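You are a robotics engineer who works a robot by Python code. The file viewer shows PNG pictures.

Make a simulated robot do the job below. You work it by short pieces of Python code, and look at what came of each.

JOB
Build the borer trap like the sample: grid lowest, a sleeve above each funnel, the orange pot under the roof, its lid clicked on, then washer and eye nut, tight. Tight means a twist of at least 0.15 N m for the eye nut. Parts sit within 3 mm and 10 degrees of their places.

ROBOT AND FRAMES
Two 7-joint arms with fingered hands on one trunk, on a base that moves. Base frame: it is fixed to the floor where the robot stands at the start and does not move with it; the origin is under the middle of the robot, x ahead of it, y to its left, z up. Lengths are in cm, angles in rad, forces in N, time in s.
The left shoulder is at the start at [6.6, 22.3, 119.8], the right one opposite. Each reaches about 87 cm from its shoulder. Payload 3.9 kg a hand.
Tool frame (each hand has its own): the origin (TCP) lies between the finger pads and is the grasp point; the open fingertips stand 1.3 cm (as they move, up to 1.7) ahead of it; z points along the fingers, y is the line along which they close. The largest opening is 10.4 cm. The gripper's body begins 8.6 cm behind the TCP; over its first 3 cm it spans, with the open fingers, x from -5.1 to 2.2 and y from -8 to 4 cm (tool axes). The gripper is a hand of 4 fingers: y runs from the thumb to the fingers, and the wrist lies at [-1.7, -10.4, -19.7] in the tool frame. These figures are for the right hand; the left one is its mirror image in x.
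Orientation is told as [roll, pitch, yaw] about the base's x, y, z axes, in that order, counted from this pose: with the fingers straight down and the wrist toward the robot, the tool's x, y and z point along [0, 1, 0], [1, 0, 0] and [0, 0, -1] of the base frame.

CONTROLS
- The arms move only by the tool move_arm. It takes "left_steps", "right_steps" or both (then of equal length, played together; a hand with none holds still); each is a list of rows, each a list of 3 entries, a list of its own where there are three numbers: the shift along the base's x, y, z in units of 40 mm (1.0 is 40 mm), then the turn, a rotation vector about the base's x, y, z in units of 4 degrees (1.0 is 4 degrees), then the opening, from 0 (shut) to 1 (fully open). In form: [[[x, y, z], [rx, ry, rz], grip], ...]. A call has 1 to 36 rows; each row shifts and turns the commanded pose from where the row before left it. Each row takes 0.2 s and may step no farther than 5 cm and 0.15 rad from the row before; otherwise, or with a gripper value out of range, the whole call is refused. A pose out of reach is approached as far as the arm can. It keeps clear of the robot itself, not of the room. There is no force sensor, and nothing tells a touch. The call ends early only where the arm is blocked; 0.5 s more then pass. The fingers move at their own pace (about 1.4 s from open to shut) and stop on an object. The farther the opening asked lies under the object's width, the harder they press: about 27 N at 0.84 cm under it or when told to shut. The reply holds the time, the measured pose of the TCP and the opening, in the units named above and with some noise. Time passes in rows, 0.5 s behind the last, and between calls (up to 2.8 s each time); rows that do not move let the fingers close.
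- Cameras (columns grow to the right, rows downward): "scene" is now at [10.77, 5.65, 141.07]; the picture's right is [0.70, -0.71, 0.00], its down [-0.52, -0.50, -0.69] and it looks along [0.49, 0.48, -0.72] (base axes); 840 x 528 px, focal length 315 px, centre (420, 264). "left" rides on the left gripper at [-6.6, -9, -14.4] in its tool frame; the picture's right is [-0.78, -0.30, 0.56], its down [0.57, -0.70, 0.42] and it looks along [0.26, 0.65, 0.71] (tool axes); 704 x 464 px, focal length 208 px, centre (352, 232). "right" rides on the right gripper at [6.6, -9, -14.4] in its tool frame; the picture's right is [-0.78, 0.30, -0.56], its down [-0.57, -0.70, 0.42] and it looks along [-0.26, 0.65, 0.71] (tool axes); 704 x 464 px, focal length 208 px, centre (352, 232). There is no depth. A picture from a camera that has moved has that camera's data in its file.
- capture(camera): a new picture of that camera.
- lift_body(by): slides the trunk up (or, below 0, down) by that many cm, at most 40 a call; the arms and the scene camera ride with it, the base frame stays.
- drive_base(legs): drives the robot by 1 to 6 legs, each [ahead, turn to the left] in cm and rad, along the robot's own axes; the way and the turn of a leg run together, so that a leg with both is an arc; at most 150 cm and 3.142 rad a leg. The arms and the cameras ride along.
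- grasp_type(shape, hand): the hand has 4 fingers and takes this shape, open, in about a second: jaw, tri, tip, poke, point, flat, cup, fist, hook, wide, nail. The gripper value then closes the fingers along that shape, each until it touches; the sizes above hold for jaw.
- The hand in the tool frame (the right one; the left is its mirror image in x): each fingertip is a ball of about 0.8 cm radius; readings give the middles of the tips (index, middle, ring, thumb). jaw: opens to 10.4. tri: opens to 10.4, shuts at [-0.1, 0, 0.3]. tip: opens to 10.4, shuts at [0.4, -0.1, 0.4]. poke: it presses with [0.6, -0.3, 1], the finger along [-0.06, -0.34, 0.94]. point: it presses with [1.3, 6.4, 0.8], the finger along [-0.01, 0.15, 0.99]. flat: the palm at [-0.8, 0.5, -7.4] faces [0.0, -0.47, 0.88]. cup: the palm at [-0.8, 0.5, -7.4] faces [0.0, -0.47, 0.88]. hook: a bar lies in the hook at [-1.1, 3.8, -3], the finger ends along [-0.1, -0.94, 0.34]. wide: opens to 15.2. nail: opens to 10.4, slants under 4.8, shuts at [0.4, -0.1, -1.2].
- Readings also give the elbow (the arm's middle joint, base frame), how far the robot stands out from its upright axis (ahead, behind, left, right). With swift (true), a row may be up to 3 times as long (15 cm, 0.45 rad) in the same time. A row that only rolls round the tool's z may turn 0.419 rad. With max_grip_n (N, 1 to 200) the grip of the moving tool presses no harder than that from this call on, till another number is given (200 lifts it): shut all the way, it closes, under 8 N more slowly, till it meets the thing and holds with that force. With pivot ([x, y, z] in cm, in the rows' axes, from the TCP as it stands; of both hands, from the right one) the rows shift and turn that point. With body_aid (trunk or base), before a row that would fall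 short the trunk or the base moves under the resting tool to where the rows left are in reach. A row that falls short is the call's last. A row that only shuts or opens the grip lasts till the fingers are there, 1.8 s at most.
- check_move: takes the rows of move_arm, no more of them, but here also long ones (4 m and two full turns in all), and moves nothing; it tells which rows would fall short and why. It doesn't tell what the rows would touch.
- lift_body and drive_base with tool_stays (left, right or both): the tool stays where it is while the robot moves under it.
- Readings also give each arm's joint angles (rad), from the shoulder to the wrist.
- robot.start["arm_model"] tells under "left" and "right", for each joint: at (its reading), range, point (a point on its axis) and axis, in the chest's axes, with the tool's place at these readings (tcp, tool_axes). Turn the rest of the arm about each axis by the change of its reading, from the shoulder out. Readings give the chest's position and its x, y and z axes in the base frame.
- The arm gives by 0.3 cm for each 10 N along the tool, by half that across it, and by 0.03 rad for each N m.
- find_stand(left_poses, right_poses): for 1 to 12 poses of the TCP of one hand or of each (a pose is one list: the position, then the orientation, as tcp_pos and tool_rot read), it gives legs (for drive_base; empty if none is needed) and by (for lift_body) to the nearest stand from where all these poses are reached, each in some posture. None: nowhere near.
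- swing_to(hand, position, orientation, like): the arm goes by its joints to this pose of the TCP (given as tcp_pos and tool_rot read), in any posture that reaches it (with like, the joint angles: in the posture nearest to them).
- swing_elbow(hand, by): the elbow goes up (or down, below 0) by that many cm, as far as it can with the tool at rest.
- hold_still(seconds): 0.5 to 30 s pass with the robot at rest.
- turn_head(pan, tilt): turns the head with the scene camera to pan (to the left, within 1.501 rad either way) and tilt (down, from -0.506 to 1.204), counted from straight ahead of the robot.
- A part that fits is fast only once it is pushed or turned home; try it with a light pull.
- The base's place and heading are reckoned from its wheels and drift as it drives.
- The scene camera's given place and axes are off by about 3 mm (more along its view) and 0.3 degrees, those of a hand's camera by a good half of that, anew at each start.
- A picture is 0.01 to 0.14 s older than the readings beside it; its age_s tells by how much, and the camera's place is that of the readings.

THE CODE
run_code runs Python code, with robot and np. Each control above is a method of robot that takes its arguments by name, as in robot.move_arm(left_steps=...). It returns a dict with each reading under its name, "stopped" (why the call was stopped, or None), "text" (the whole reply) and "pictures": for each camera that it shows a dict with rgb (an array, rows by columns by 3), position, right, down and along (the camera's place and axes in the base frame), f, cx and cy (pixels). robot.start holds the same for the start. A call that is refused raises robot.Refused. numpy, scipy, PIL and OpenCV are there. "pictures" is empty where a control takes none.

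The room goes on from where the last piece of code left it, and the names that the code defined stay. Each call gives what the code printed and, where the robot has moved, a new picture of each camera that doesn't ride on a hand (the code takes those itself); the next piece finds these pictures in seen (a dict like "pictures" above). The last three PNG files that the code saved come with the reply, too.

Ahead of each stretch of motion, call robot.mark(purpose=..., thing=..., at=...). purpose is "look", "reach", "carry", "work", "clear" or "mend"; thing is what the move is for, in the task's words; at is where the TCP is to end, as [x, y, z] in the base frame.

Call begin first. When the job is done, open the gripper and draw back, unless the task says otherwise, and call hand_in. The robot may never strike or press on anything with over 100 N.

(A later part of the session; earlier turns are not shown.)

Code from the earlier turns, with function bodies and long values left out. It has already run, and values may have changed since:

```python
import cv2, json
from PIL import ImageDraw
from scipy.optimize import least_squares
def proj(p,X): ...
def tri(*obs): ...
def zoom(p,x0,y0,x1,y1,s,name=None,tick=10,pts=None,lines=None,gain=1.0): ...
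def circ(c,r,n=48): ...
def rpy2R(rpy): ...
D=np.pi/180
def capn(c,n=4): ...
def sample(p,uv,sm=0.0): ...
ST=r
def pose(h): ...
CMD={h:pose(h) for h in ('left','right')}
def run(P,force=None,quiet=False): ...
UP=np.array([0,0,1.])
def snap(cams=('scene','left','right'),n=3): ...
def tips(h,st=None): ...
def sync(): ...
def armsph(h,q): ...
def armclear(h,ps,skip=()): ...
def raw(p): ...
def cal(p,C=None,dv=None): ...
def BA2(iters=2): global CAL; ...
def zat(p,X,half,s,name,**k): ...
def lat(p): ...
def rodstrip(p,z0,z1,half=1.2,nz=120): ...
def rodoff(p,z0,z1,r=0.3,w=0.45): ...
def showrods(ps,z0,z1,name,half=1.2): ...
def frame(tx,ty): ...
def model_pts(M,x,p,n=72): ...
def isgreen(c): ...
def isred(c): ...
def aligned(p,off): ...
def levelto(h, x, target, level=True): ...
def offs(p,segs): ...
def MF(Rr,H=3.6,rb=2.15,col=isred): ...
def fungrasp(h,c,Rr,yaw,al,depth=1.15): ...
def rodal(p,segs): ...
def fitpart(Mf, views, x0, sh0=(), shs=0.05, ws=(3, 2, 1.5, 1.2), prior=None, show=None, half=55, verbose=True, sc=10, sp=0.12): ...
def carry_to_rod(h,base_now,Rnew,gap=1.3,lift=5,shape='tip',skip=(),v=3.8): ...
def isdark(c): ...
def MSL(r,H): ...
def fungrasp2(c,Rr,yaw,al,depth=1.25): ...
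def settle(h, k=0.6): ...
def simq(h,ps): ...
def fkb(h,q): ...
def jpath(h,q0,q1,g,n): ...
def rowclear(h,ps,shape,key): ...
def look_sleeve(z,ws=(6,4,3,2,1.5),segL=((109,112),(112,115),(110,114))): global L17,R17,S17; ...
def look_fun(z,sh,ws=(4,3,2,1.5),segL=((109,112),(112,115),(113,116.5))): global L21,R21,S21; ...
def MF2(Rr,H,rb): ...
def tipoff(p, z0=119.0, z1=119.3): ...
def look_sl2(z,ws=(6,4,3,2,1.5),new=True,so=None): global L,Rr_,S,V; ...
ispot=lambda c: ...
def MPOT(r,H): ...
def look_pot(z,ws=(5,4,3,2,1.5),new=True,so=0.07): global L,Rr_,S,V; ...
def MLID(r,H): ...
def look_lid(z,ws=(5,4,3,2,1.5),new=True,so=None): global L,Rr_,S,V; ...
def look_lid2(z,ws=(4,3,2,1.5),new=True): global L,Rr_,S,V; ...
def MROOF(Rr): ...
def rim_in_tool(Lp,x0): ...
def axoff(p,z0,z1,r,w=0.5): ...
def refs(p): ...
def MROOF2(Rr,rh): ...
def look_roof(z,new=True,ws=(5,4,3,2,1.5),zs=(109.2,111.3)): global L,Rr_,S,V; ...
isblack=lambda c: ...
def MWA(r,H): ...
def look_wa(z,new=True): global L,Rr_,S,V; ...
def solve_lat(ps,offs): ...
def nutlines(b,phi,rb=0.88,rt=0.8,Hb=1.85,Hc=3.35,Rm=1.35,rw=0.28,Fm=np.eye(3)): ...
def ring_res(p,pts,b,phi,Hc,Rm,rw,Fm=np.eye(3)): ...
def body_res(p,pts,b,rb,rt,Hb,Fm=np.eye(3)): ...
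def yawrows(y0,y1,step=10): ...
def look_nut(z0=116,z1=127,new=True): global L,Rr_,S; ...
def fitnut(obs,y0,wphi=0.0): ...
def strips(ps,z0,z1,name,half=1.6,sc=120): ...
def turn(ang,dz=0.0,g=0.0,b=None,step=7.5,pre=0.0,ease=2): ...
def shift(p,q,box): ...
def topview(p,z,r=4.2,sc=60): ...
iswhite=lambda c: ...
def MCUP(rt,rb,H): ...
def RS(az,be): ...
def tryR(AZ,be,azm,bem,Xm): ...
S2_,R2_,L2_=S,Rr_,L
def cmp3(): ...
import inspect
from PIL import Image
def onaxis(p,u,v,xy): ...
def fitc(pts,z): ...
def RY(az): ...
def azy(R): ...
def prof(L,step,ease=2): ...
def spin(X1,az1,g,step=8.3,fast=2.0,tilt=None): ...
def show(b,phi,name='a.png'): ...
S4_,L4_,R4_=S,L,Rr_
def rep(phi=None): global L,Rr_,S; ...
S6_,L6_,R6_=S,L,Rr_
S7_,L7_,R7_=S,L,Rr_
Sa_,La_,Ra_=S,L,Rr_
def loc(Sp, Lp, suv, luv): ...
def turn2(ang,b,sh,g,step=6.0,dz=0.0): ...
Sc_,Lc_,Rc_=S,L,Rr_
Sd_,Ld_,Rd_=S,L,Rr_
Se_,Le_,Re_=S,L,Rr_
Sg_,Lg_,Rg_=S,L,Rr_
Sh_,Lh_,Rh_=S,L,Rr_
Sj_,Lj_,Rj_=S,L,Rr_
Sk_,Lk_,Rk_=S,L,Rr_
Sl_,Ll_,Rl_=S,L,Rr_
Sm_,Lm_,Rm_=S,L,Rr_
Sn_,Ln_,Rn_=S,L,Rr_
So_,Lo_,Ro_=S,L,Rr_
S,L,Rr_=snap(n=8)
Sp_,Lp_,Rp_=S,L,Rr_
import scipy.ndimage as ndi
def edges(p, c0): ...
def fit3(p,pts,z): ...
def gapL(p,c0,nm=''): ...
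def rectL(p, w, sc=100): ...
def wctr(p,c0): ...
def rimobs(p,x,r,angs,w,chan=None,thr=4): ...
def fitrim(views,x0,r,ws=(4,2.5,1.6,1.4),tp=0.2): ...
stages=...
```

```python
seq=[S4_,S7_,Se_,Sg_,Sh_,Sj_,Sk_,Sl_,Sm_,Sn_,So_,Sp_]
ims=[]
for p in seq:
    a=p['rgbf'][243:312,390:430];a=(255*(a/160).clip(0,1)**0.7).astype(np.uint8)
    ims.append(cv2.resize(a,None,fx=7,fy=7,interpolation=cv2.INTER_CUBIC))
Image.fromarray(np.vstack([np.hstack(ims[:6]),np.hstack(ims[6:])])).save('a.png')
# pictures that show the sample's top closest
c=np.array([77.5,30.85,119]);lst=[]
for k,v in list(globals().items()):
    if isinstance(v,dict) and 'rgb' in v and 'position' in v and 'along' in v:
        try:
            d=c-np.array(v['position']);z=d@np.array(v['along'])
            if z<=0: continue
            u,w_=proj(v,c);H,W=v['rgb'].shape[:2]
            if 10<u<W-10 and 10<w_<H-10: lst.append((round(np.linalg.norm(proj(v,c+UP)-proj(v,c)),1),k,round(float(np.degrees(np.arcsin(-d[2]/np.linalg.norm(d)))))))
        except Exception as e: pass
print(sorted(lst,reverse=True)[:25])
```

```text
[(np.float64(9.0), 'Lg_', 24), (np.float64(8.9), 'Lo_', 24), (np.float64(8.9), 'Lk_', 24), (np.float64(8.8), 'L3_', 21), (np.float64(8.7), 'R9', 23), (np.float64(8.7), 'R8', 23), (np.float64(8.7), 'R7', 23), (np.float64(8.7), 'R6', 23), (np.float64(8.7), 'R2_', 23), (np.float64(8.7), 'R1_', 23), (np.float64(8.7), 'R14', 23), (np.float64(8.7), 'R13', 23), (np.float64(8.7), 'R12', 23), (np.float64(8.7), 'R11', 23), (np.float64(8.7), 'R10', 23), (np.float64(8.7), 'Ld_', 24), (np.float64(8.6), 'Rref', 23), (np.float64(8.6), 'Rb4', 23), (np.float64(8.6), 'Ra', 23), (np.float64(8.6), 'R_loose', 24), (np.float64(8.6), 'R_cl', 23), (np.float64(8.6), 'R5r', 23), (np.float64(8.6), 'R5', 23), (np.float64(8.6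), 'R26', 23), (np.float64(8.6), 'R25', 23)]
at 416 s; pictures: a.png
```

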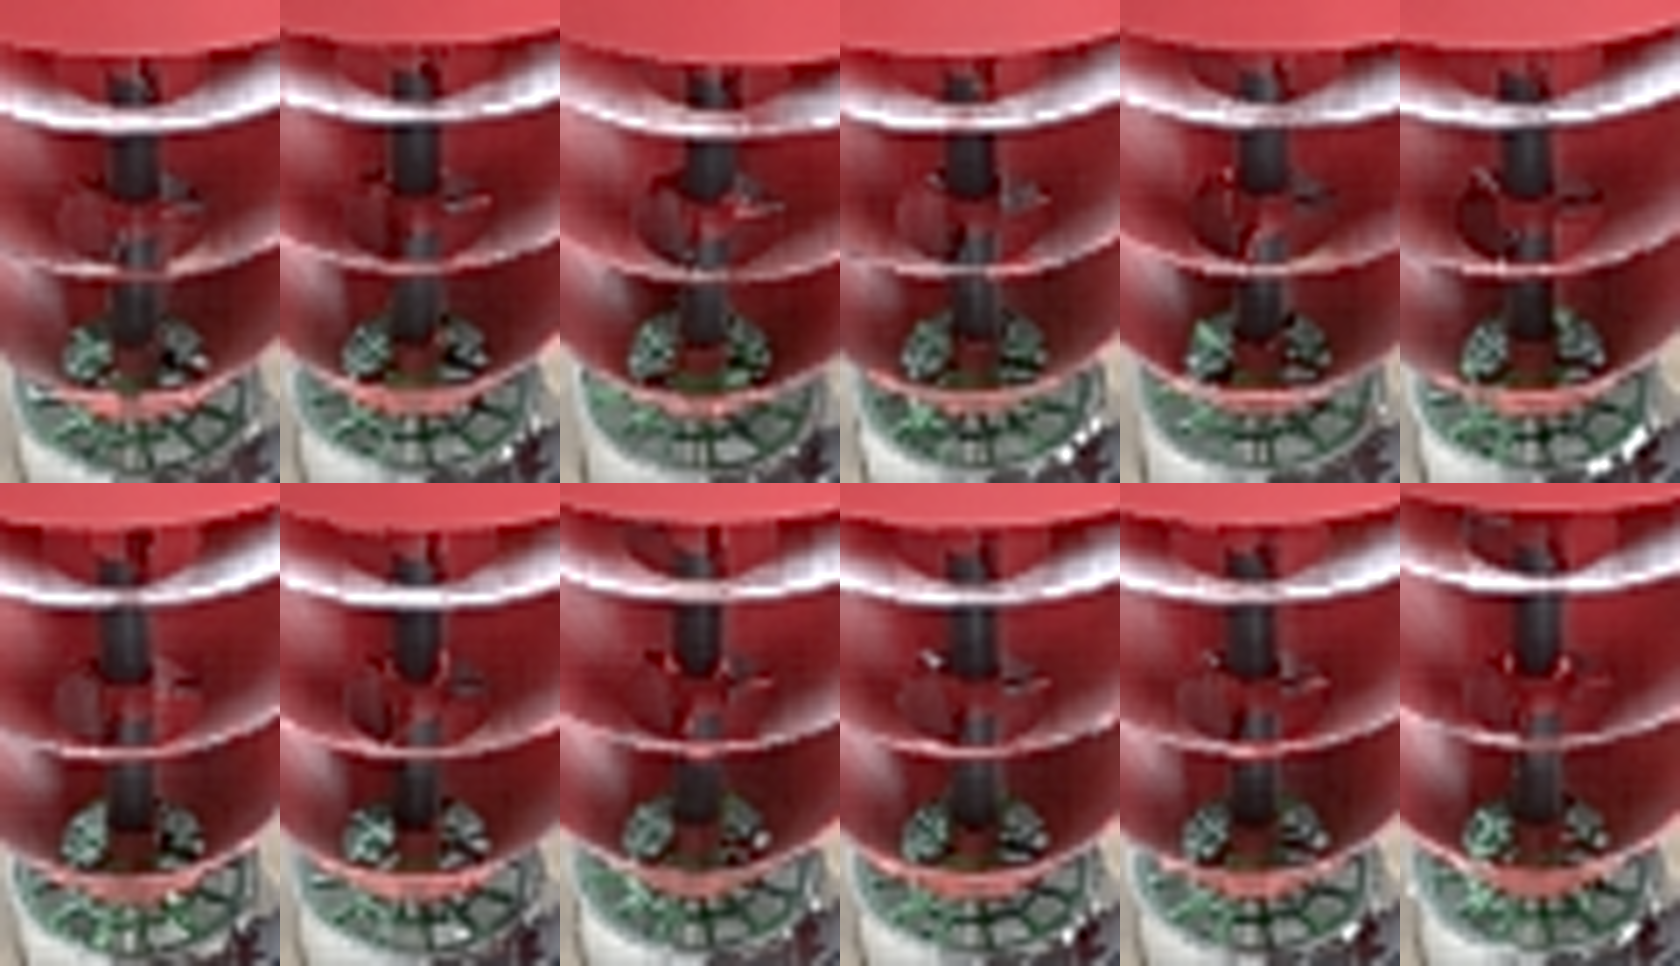

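```python
def rect(p,w,z0,z1,half=2.0,sc=100):
    cam=np.array(p['position']);d=cam-w;d[2]=0;d/=np.linalg.norm(d);e=np.cross(UP,d)
    s=np.arange(-half,half,1/sc);z=np.arange(z1,z0,-1/sc)
    X=np.array([w[0],w[1],0])+z[:,None,None]*UP+s[None,:,None]*e
    a=sample(p,proj(p,X));a=(255*(a.clip(0,255)/255)**(1/1.4)).astype(np.uint8).copy()
    im=Image.fromarray(a);dr=ImageDraw.Draw(im)
    for zz in np.arange(np.ceil(z0*2)/2,z1,0.5):
        y=(z1-zz)*sc;dr.text((2,y-5),str(zz),fill=(255,255,0));dr.line([(40,y),(55,y)],fill=(0,255,255));dr.line([(2*half*sc-15,y),(2*half*sc,y)],fill=(0,255,255))
    dr.text((150,5),'el %.0f'%np.degrees(np.arctan2(cam[2]-119,np.linalg.norm(cam[:2]-w[:2]))),fill=(255,255,0))
    return np.array(im)
cS=np.array([77.5,30.85,119])
ims=[rect(p,cS,115.3,123.6) for p in (R2_,Lo_,Sp_)]+[rect(R2_,np.array([52.3,47.0,119]),115.3,123.6),rect(Sp_,np.array([52.75,46.4,119]),115.3,123.6)]
Image.fromarray(np.hstack(ims)).save('a.png')
```

```text
at 416 s; pictures: a.png
```

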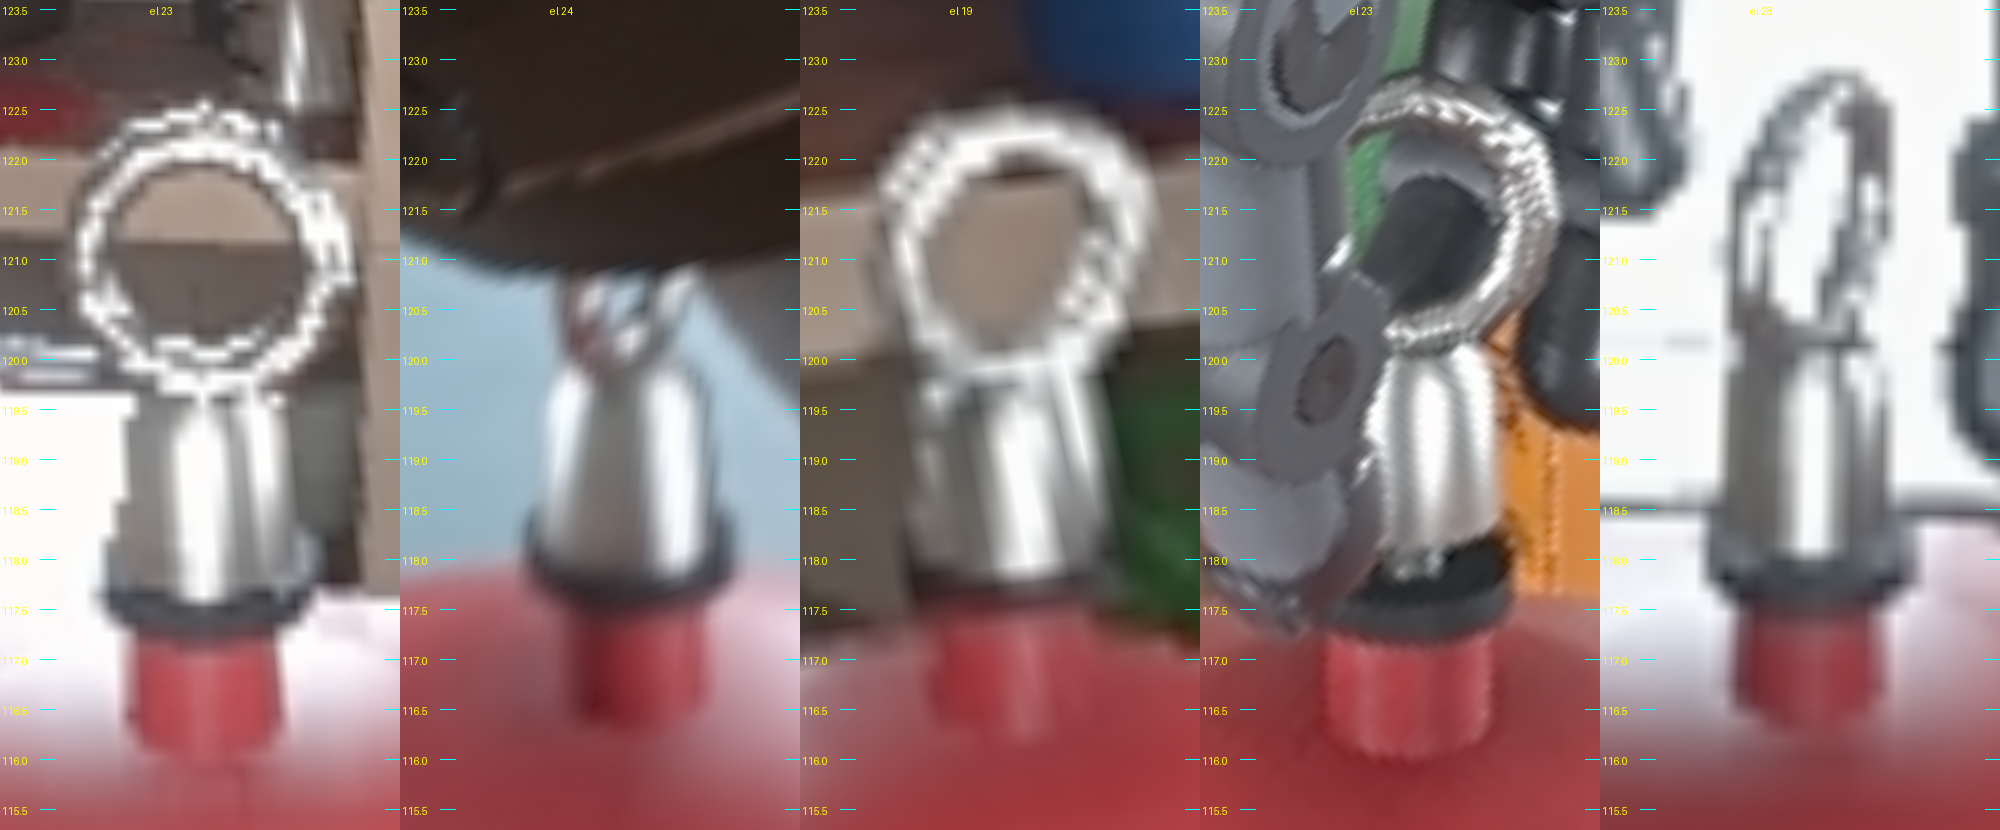

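```python
def wed(p,c0,a0=-50,a1=75):
    img=p['rgbf'].astype(float);N=[];W=[]
    for a in np.radians(np.arange(a0,a1,6)):
        rr=np.arange(6,18,0.05);u=c0[0]+rr*np.cos(a);v=c0[1]+rr*np.sin(a)
        f=ndi.map_coordinates(img[...,0],[v-0.5,u-0.5],order=3)
        g=np.gradient(ndi.gaussian_filter1d(f,4));m=np.argmin(f)
        i=np.argmin(g[:max(m,1)]);j=m+np.argmax(g[m:min(len(g),m+90)])
        N.append((u[i],v[i]));W.append((u[j],v[j]))
    return np.array(N),np.array(W)
edges=wed
ims=[]
for nm,p,c0 in (('az-122: 379',L6_,(374.5,283)),('579',Ld_,(373.5,274.5)),('730',Lg_,(375,280)),('920',Lk_,(375,284)),('1095',Lo_,(376,279.5)),
                ('az-28: 310',None,None),('480',La_,(372.5,276.5)),('830',Lj_,(374.5,285.5)),('1000',Lm_,(375.3,281)),('az-75: 532',Lc_,(372.5,274.5)),('1048',Ln_,(375.7,279.5))):
    if p is None: print(nm);continue
    ims.append(gapL(p,c0,nm))
Image.fromarray(np.vstack([np.hstack(ims[:5]),np.hstack(ims[5:])])).save('b.png')
```

```text
az-122: 379 nut base above washer outline 0.526 side 0.031 res 0.017 0.010 band 5.09
579 nut base above washer outline 0.453 side -0.024 res 0.016 0.010 band 4.52
730 nut base above washer outline 0.472 side 0.031 res 0.024 0.007 band 4.74
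920 nut base above washer outline 0.409 side 0.052 res 0.023 0.013 band 4.57
1095 nut base above washer outline 0.342 side 0.039 res 0.016 0.011 band 4.06
az-28: 310
480 nut base above washer outline 0.541 side -0.005 res 0.015 0.006 band 5.03
830 nut base above washer outline 0.564 side -0.025 res 0.013 0.007 band 5.11
1000 nut base above washer outline 0.537 side 0.003 res 0.012 0.008 band 4.97
az-75: 532 nut base above washer outline 0.546 side -0.019 res 0.013 0.006 band 4.89
1048 nut base above washer outline 0.462 side 0.050 res 0.010 0.006 band 4.60
at 416 s; pictures: b.png
```

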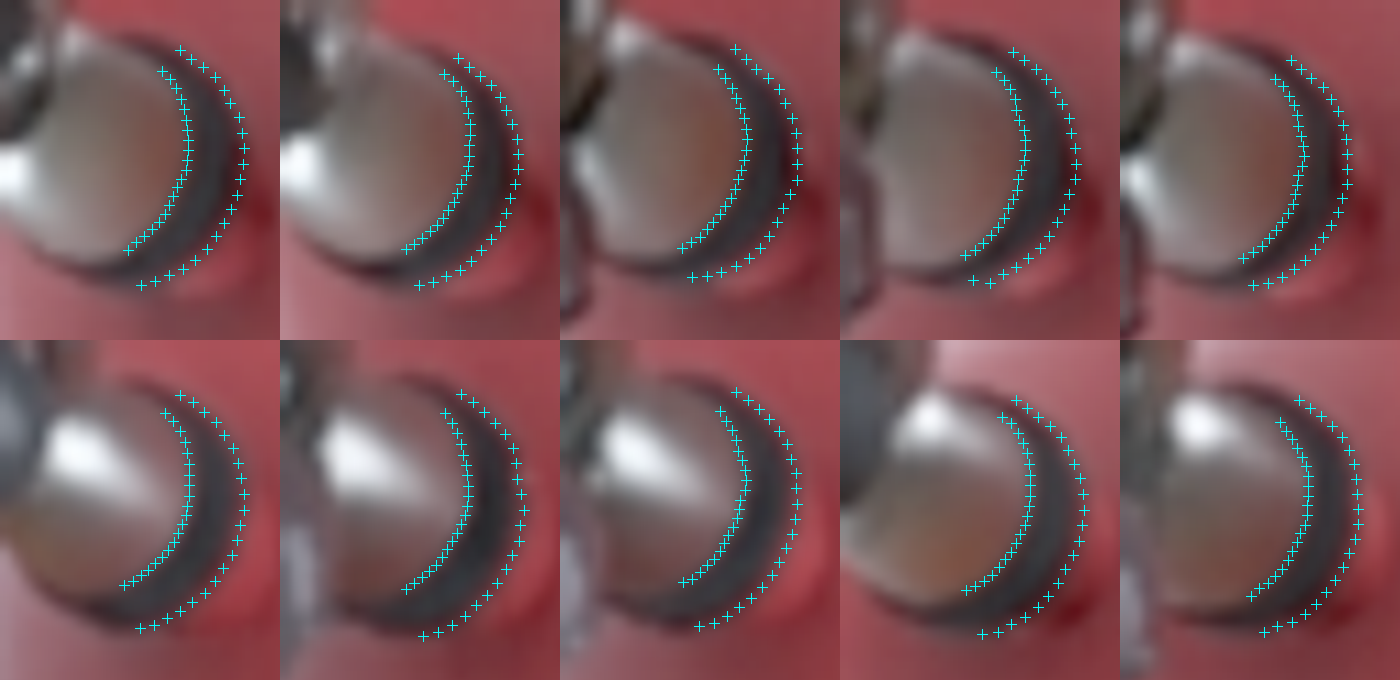

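```python
def take(w,rc,c=(-0.3,0.08),dz=0.0,g=0.035):
    X,R=CMD['left'];Xa,Ra__=pose('left')
    d=(rc+w)/2-(Xa+Ra__@np.array([c[0],c[1],0]));d[2]=dz;print('shift',d)
    robot.mark(purpose='reach',thing='eye nut',at=[float(v) for v in X+d])
    pre=[(X+d*0.5,R,0.46),(X+d,R,0.46)] if np.linalg.norm(d)>0.12 else []
    if not pre: d=0*d
    return run({'left':pre+[(X+d,R,g)]},quiet=True)
def stroke(ang,b=(-0.5,0.22,0.35),sh=(0,0,0),dz=0.0,g=0.035,step=7.8):
    ps=turn2(ang,b,sh,g,step=step,dz=dz)
    robot.mark(purpose='work',thing='eye nut',at=[float(v) for v in ps[-1][0]])
    return run({'left':ps})
w=loc(S,L,(411.0,199.5),(385.6,285.3))
rc=tri((S,410.7,175.5),(L,357.7,271.5));print(rc)
take(w,rc[0])
stroke(-93,sh=(-0.35,0.4,0),dz=-0.02)
rep()
```

```text
washer [ 52.78  46.35 118.1 ] res [-0.3 -0.2  0.2  0.1] in tool [-0.39  0.02  3.36]
(array([ 52.69,  46.25, 121.5 ]), [array([-0., -0.]), array([0.1, 0. ])])
shift [ 0.   -0.15  0.  ]
left X [ 52.54  47.33 121.54] err [-0.09  0.08  0.31] rot err deg [-0.16 -0.17 -0.22] w 0.3 
 tips [[-0.86, 1.09, 0.37], [1.02, 0.93, 0.37], [3.01, -0.78, -5.64], [-0.04, -1.02, 0.29]] q [2.011, 1.162, -1.496, 1.874, 1.881, -0.988, 0.4] elbow [15.31, 73.75, 136.94]
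az -28.99999999999999 right [52.51 46.41 94.06] [-0.1  -0.24 -0.27] [[1.04, 4.24, 0.43], [-1.12, 4.65, 0.46], [-3.03, -0.4, -6.44], [-0.02, -3.79, 0.32]]
at 422 s; pictures: scene, a.png
```

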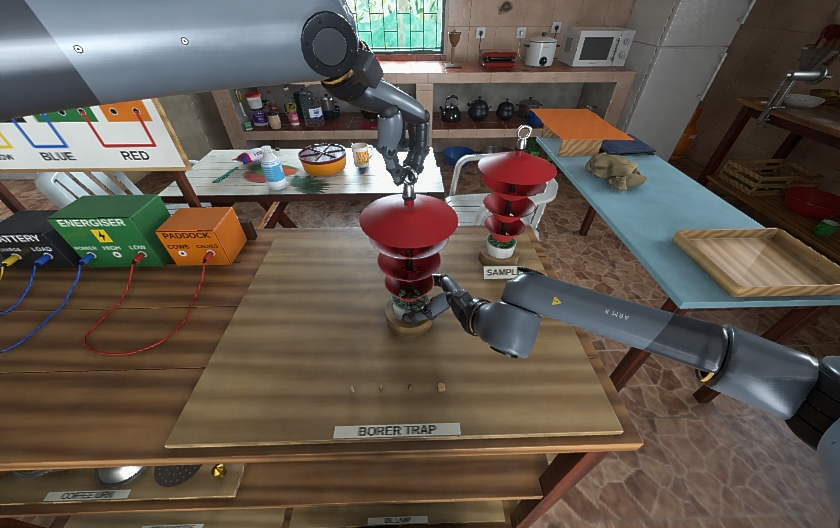

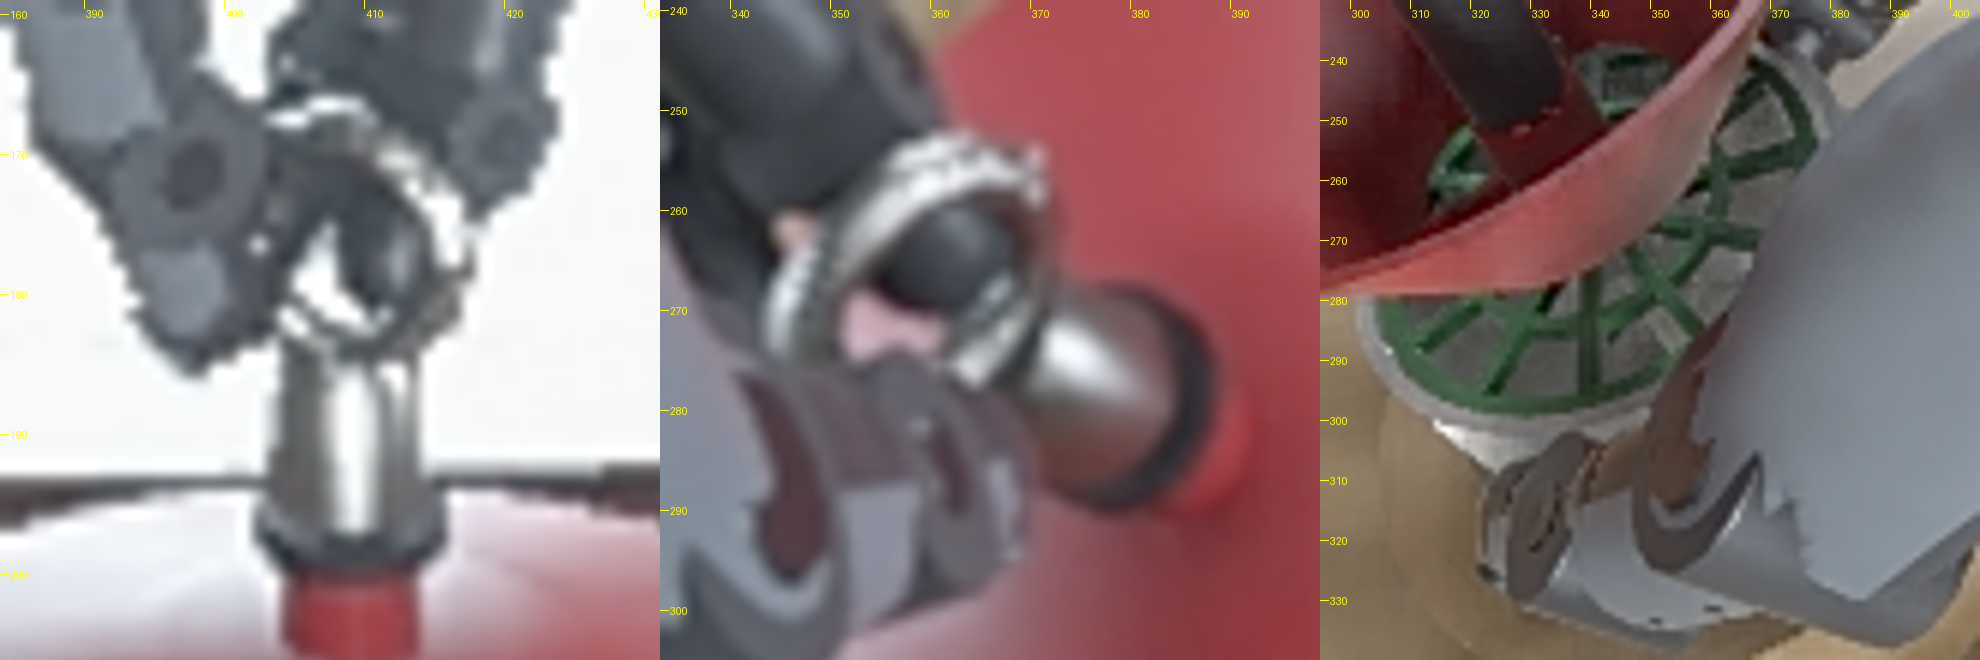

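```python
Sq_,Lq_,Rq_=S,L,Rr_
stroke(-46,b=(-0.65,0.35,0.35),sh=(0,0.05,0),step=6.5)
rep()
```

```text
left X [ 53.15  47.19 121.37] err [-0.    0.12  0.14] rot err deg [ 0.32 -0.09 -0.17] w 0.3 
 tips [[-0.86, 1.09, 0.37], [1.02, 0.93, 0.37], [3.01, -0.78, -5.64], [-0.04, -1.02, 0.29]] q [1.813, 0.963, -1.23, 1.45, 2.3, -1.318, -0.639] elbow [20.78, 71.74, 133.47]
az -74.99999999999999 right [52.51 46.4  94.05] [-0.04 -0.29 -0.21] [[1.04, 4.24, 0.43], [-1.12, 4.65, 0.46], [-3.03, -0.4, -6.44], [-0.02, -3.79, 0.32]]
at 424 s; pictures: scene, a.png
```

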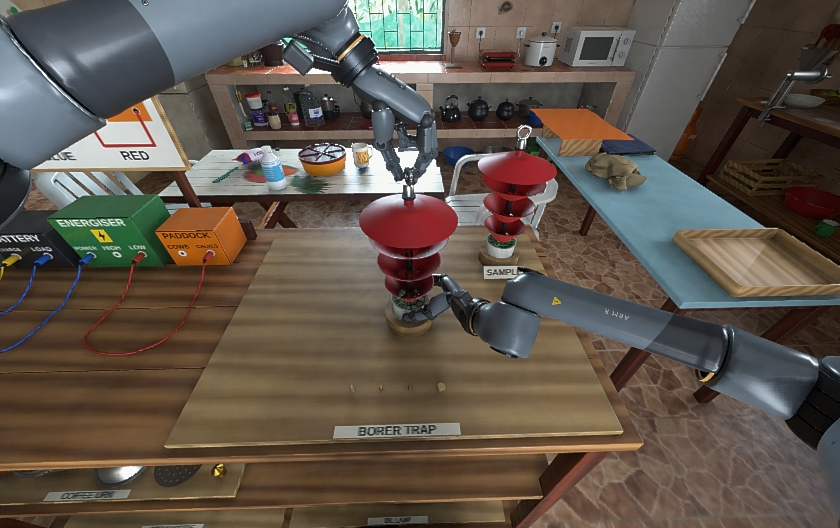

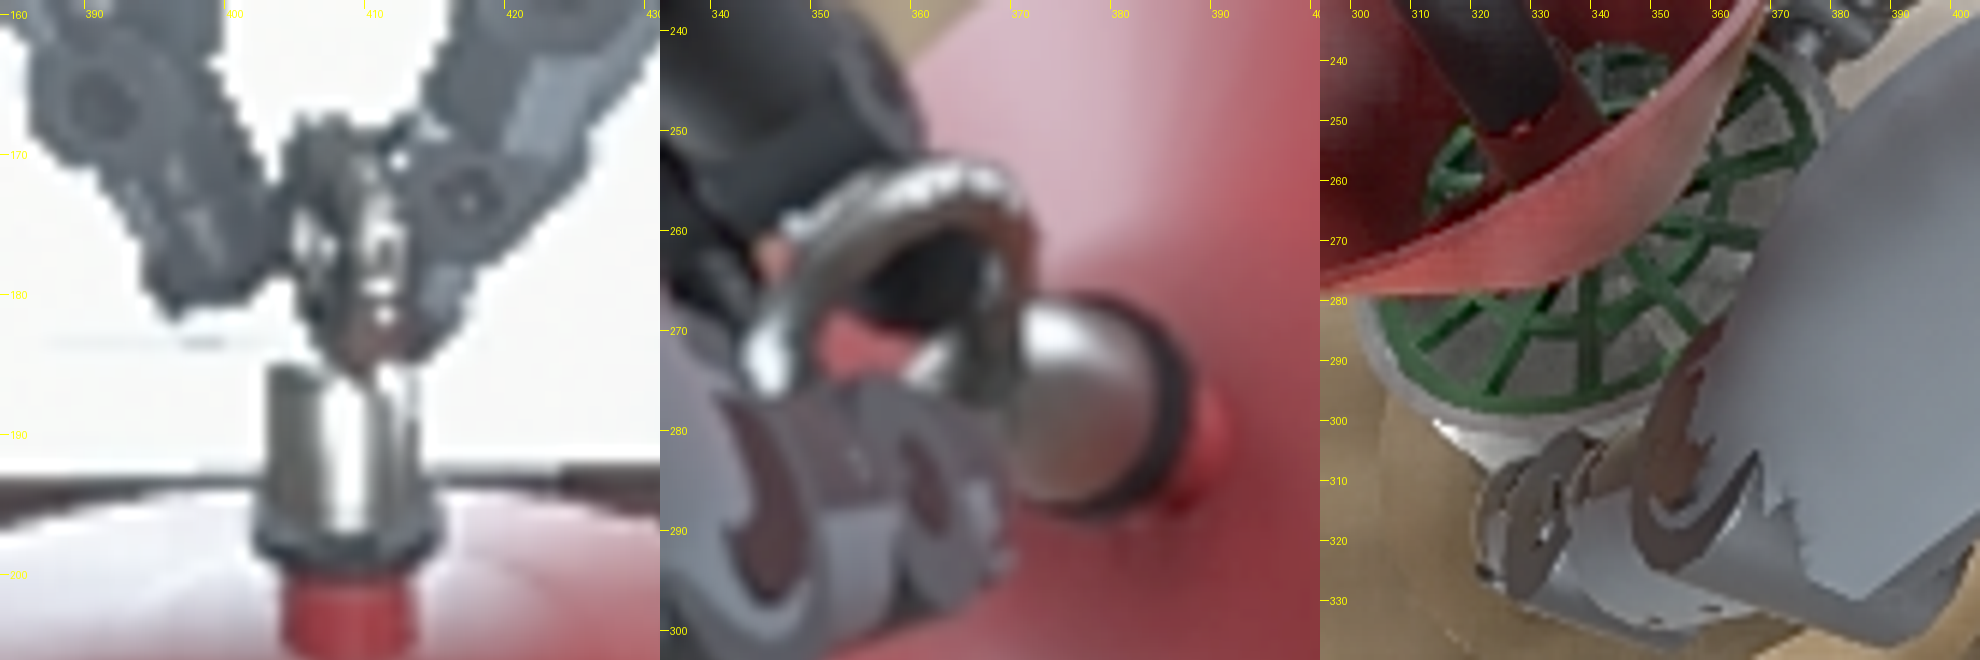

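```python
def loaded():
    t=ST['left_fingertips'];return t[3][0]<-0.25 or t[0][1]>1.3 or t[0][0]>-0.5 or t[3][1]<-1.35 or ST['left_gripper_width']>0.6
def back(NX,az=64):
    global S,L,Rr_
    X,R=CMD['left'];NX=np.array(NX)
    robot.mark(purpose='reach',thing='eye nut',at=[float(v) for v in NX])
    run({'left':[(X,R,0.46)]+spin(NX,az,0.46)})
    S,L,Rr_=snap(n=8)
    c=np.array([52.4,46.4,120.3]);ims=[]
    for p,h,s in ((S,24,14),(L,34,10)):
        u,v=proj(p,c);ims.append(np.array(zoom(p,u-h,v-h,u+h,v+h,s,None,gain=1.5))[:660,:660])
    Image.fromarray(np.hstack(ims)).save('b.png')
stroke(-47,b=(-0.65,0.35,0.35),sh=(0,0.05,0),step=7.0)
rep();Lr_=L;Sr_=S
if not loaded(): back([52.55,46.42,121.2],66)
```

```text
left X [ 53.46  46.57 121.38] err [0.11 0.   0.15] rot err deg [ 0.18  0.29 -0.15] w 0.34 
 tips [[-0.76, 0.94, 0.4], [1.02, 0.93, 0.37], [3.01, -0.78, -5.64], [-0.04, -1.02, 0.29]] q [1.815, 0.543, -1.063, 0.831, 2.323, -1.955, -1.408] elbow [27.51, 61.65, 131.54]
az -122.0 right [52.51 46.4  94.07] [-0.04 -0.29 -0.21] [[1.04, 4.24, 0.43], [-1.12, 4.65, 0.46], [-3.03, -0.4, -6.44], [-0.02, -3.79, 0.32]]
left X [ 52.56  46.45 121.43] err [0.01 0.03 0.23] rot err deg [-0.1   0.05 -0.17] w 4.4 
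 tips [[-0.97, 3.28, 0.4], [1.06, 3.1, 0.38], [3.02, -0.67, -5.37], [0.07, -3.23, 0.28]] q [2.337, 0.702, -1.798, 1.656, 1.826, -1.662, 2.103] elbow [19.87, 60.33, 143.54]
at 437 s; pictures: scene, a.png, b.png
```

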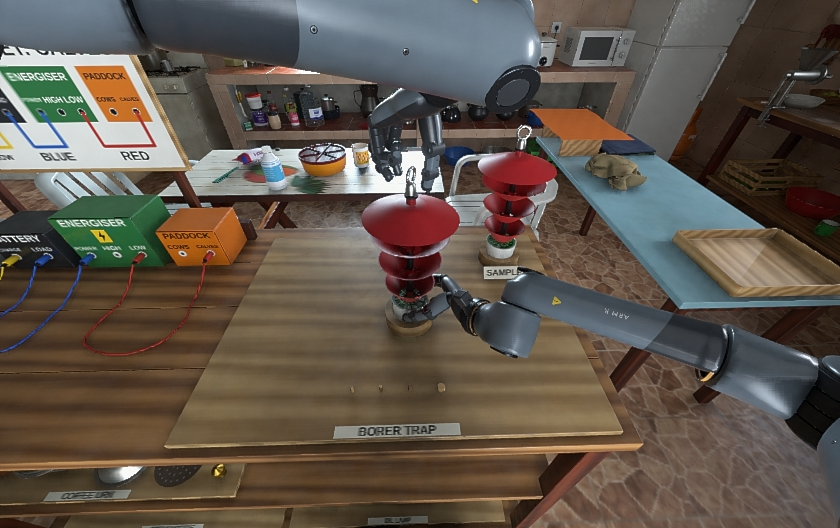

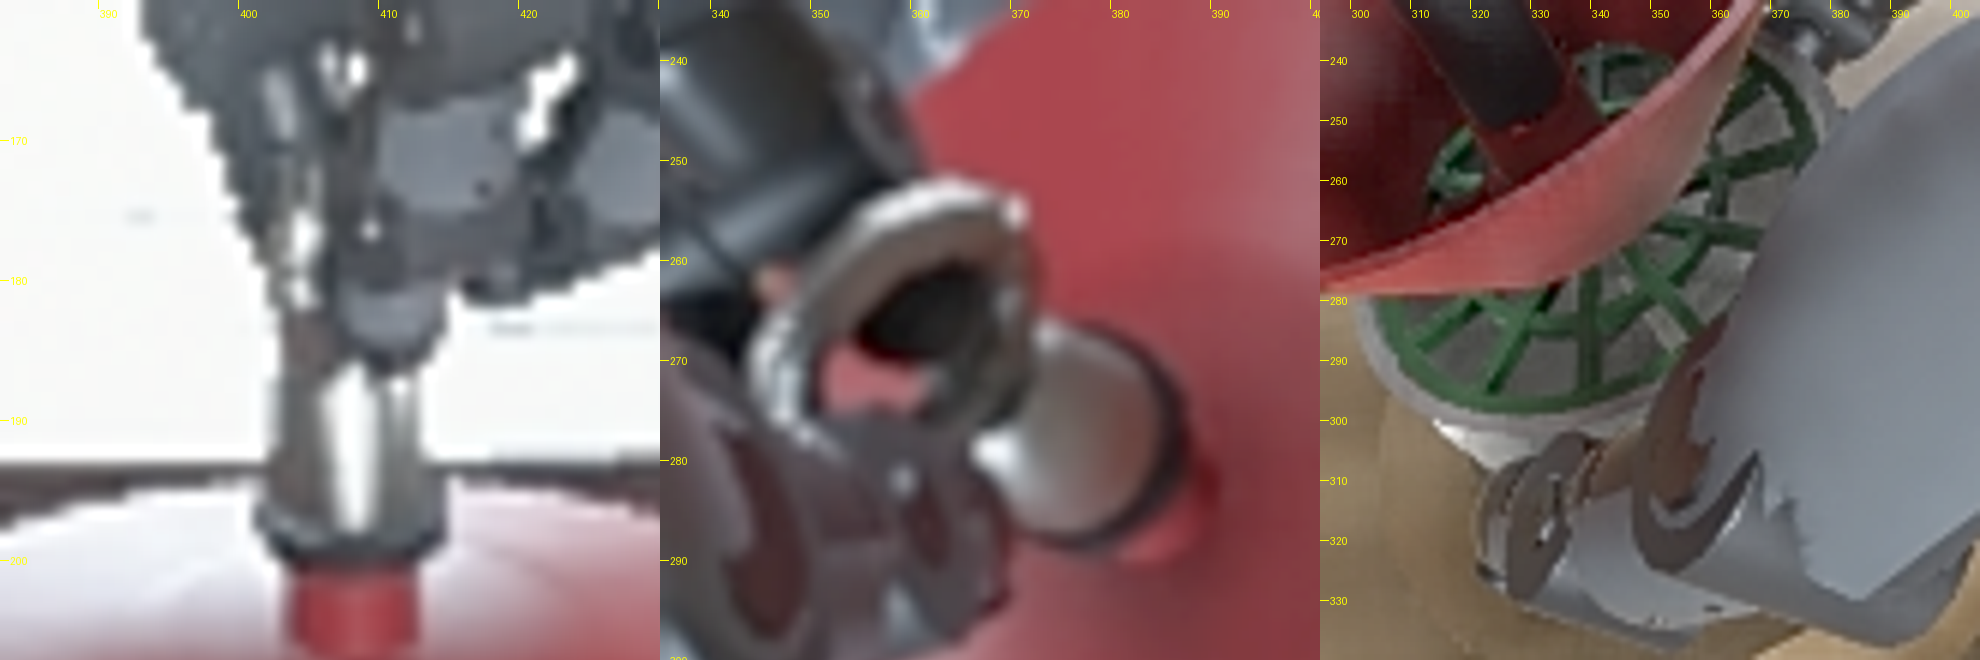

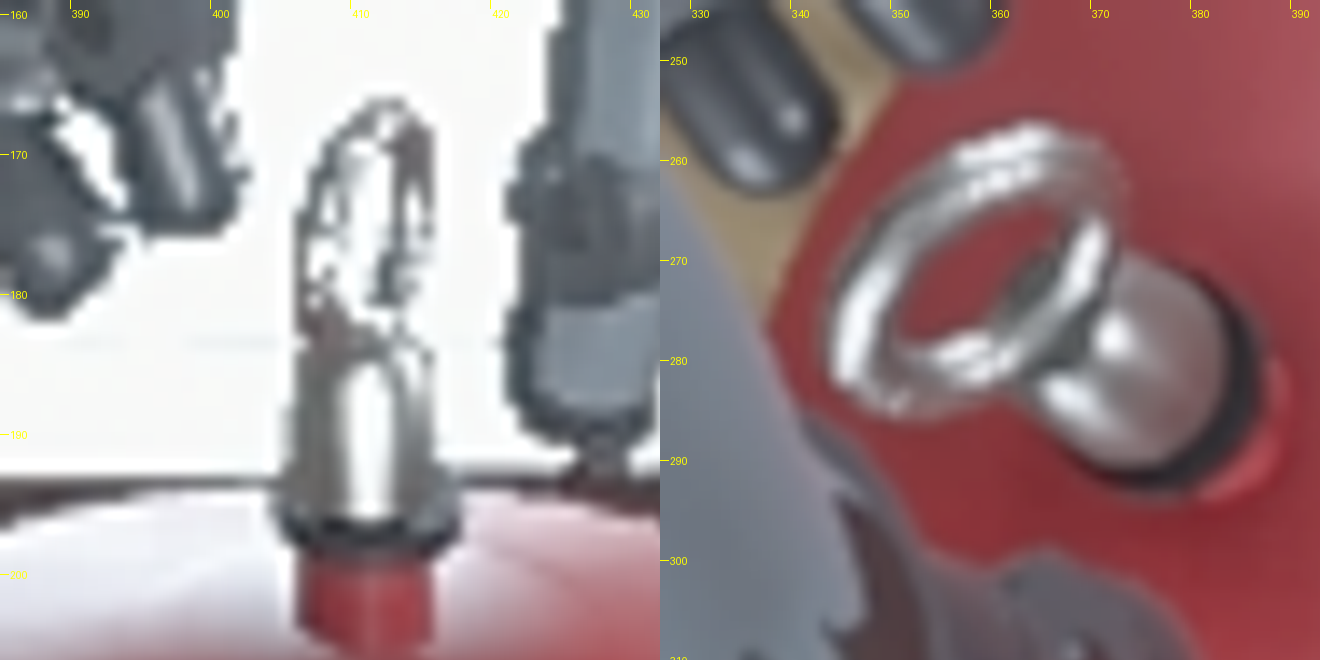

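```python
Ss_,Ls_,Rs_=S,L,Rr_
gapL(Lr_,(376,277.5),'az-122 1270');gapL(L,(374.6,280.5),'az64 1270')
w=loc(S,L,(411.2,199.0),(385.5,285.3))
rc=tri((S,411.0,175.3),(L,358.0,271.3));print(rc)
take(w,rc[0])
stroke(-94,sh=(-0.35,0.4,0),dz=-0.02)
rep()
```

```text
az-122 1270 nut base above washer outline 0.266 side -0.012 res 0.019 0.007 band 3.45
az64 1270 nut base above washer outline 0.448 side -0.076 res 0.026 0.008 band 4.23
washer [ 52.93  46.37 118.13] res [-0.2 -0.1  0.1  0.1] in tool [-0.37  0.09  3.3 ]
(array([ 52.87,  46.27, 121.47]), [array([0.1, 0. ]), array([-0.1, -0.1])])
shift [ 0.04 -0.08  0.  ]
left X [ 52.89  47.33 121.38] err [ 0.1  -0.03  0.2 ] rot err deg [ 0.08  0.15 -0.3 ] w 0.04 
 tips [[-0.75, 1.05, 0.48], [1.06, 0.96, 0.49], [2.95, -0.77, -5.48], [-0.02, -0.94, 0.33]] q [2.037, 1.155, -1.531, 1.869, 1.887, -0.977, 0.414] elbow [15.09, 73.24, 137.7]
az -28.000000000000004 right [52.5  46.4  94.07] [-0.06 -0.12 -0.33] [[1.04, 4.24, 0.43], [-1.12, 4.65, 0.46], [-3.03, -0.4, -6.44], [-0.02, -3.79, 0.32]]
at 443 s; pictures: scene, a.png
```

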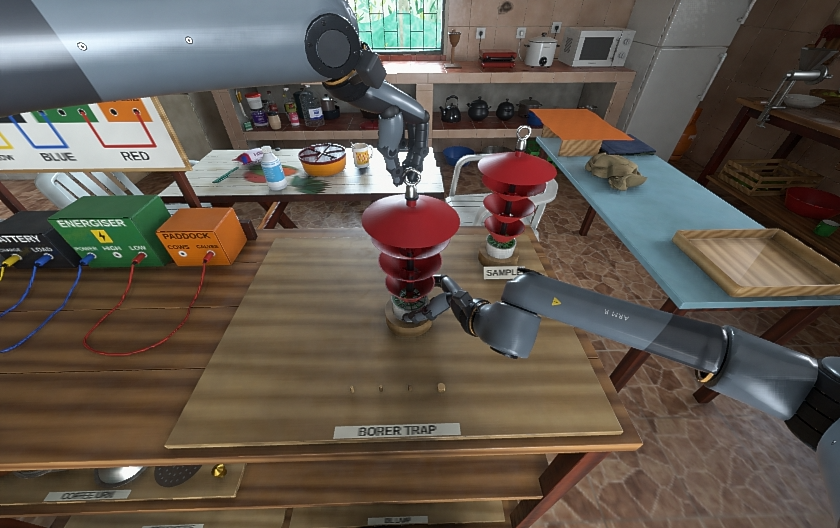

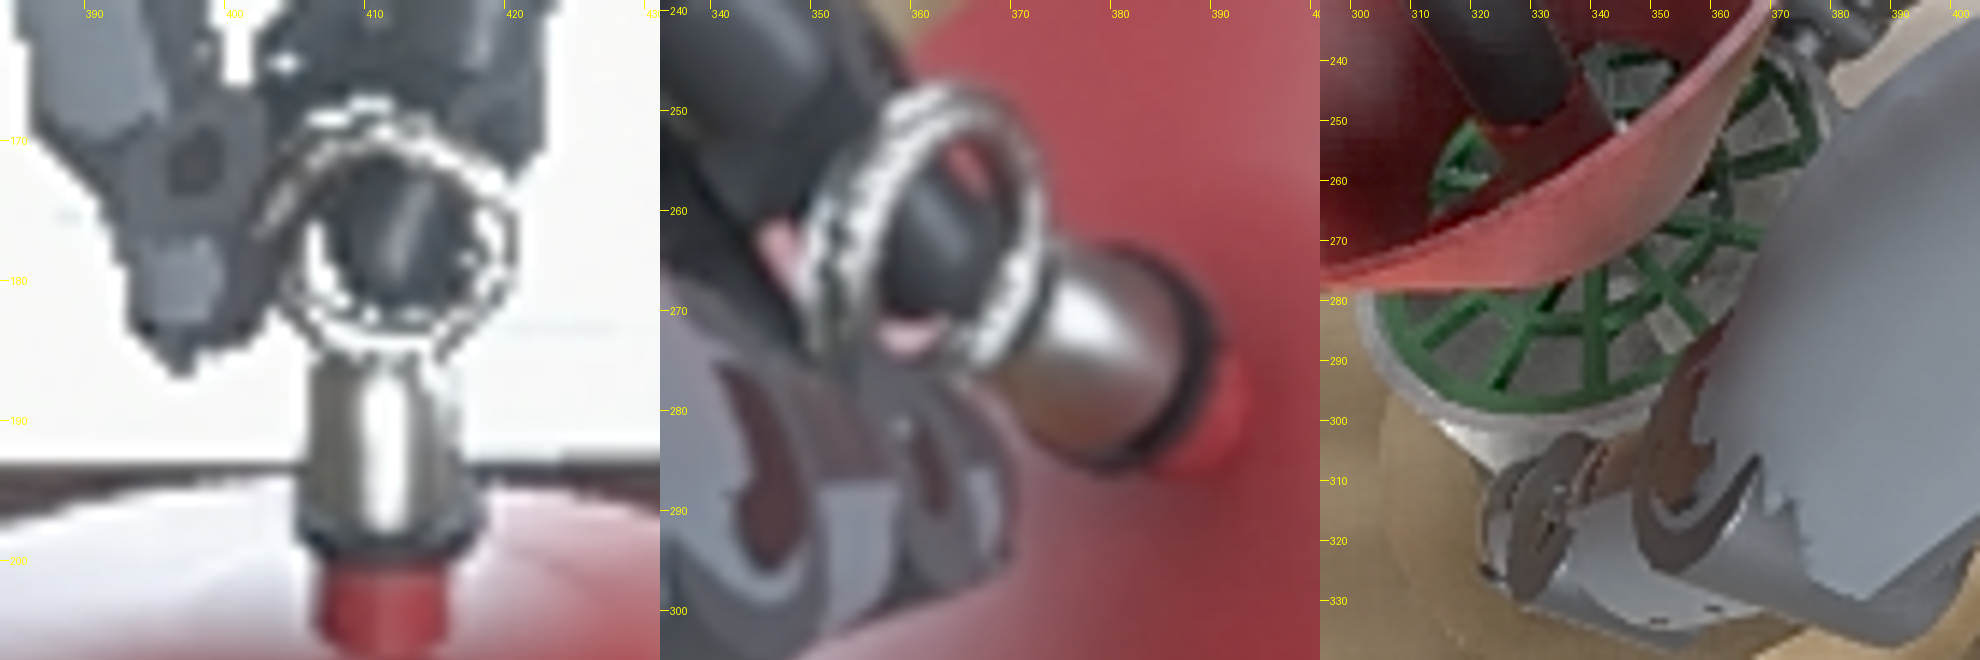

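```python
St_,Lt_,Rt_=S,L,Rr_
gapL(L,(377.8,274.5),'az-28 1330')
w=loc(S,L,(411.8,200.8),(389.0,279.3))
ims=[]
for phi in (105,118,131):
    Ls=nutlines(w+UP*0.33,phi*D,rb=0.87,rt=0.765,Hb=1.6,Hc=2.99,Rm=1.168,rw=0.288)
    ims.append(np.vstack([np.array(zoom(L,340,240,400,295,9,None,gain=1.6,lines=Ls)),np.array(zoom(S,394,162,430,206,15,None,gain=1.2,lines=Ls))]))
Image.fromarray(np.hstack(ims)).save('b.png')
print(tips('left'))
```

```text
az-28 1330 nut base above washer outline 0.344 side 0.024 res 0.013 0.005 band 3.98
washer [ 52.82  46.15 117.96] res [ 0.4 -0.1 -0.   0.2] in tool [-1.07  0.51  3.42]
[[ 53.46  46.17 120.9 ]
 [ 54.24  47.81 120.89]
 [ 53.63  50.28 126.86]
 [ 52.05  47.76 121.05]]
at 443 s; pictures: b.png
```

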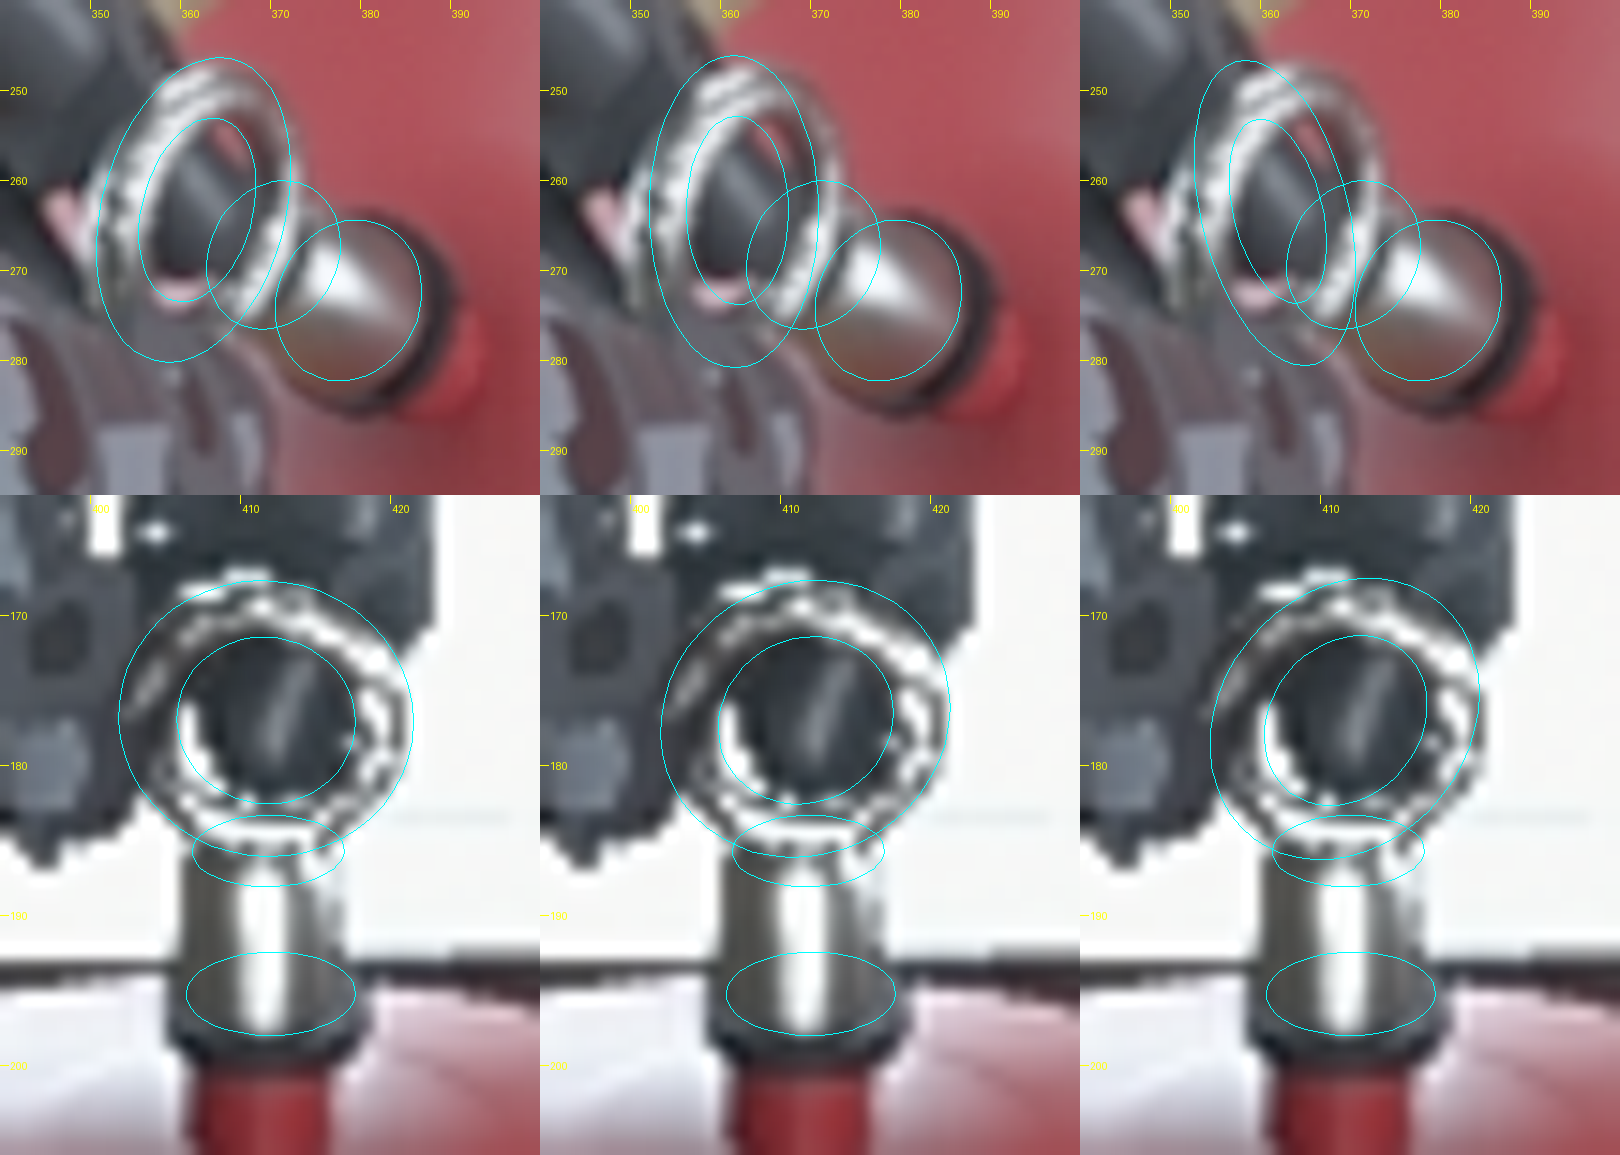

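```python
X,R=CMD['left']
ax=RY(12)[:,0];NX=np.array([52.8,46.17,120.8])-0.2*ax+np.array([0.05,0.02,0])
robot.mark(purpose='reach',thing='eye nut',at=[float(v) for v in NX])
r=run({'left':[(X,R,0.42)]+spin(NX,12,0.42,fast=1.0)})
S,L,Rr_=snap(n=8)
show([52.8,46.17,118.3],107)
```

```text
left X [ 53.09  46.06 120.99] err [0.2  0.07 0.19] rot err deg [-0.16  0.2  -0.31] w 4.39 
 tips [[-1.04, 3.04, 0.4], [1.11, 3.01, 0.35], [2.97, -0.71, -5.37], [0.05, -3.05, 0.36]] q [2.232, 1.025, -1.719, 1.943, 1.609, -1.169, 1.332] elbow [16.22, 68.96, 141.29]
at 446 s; pictures: scene, a.png
```

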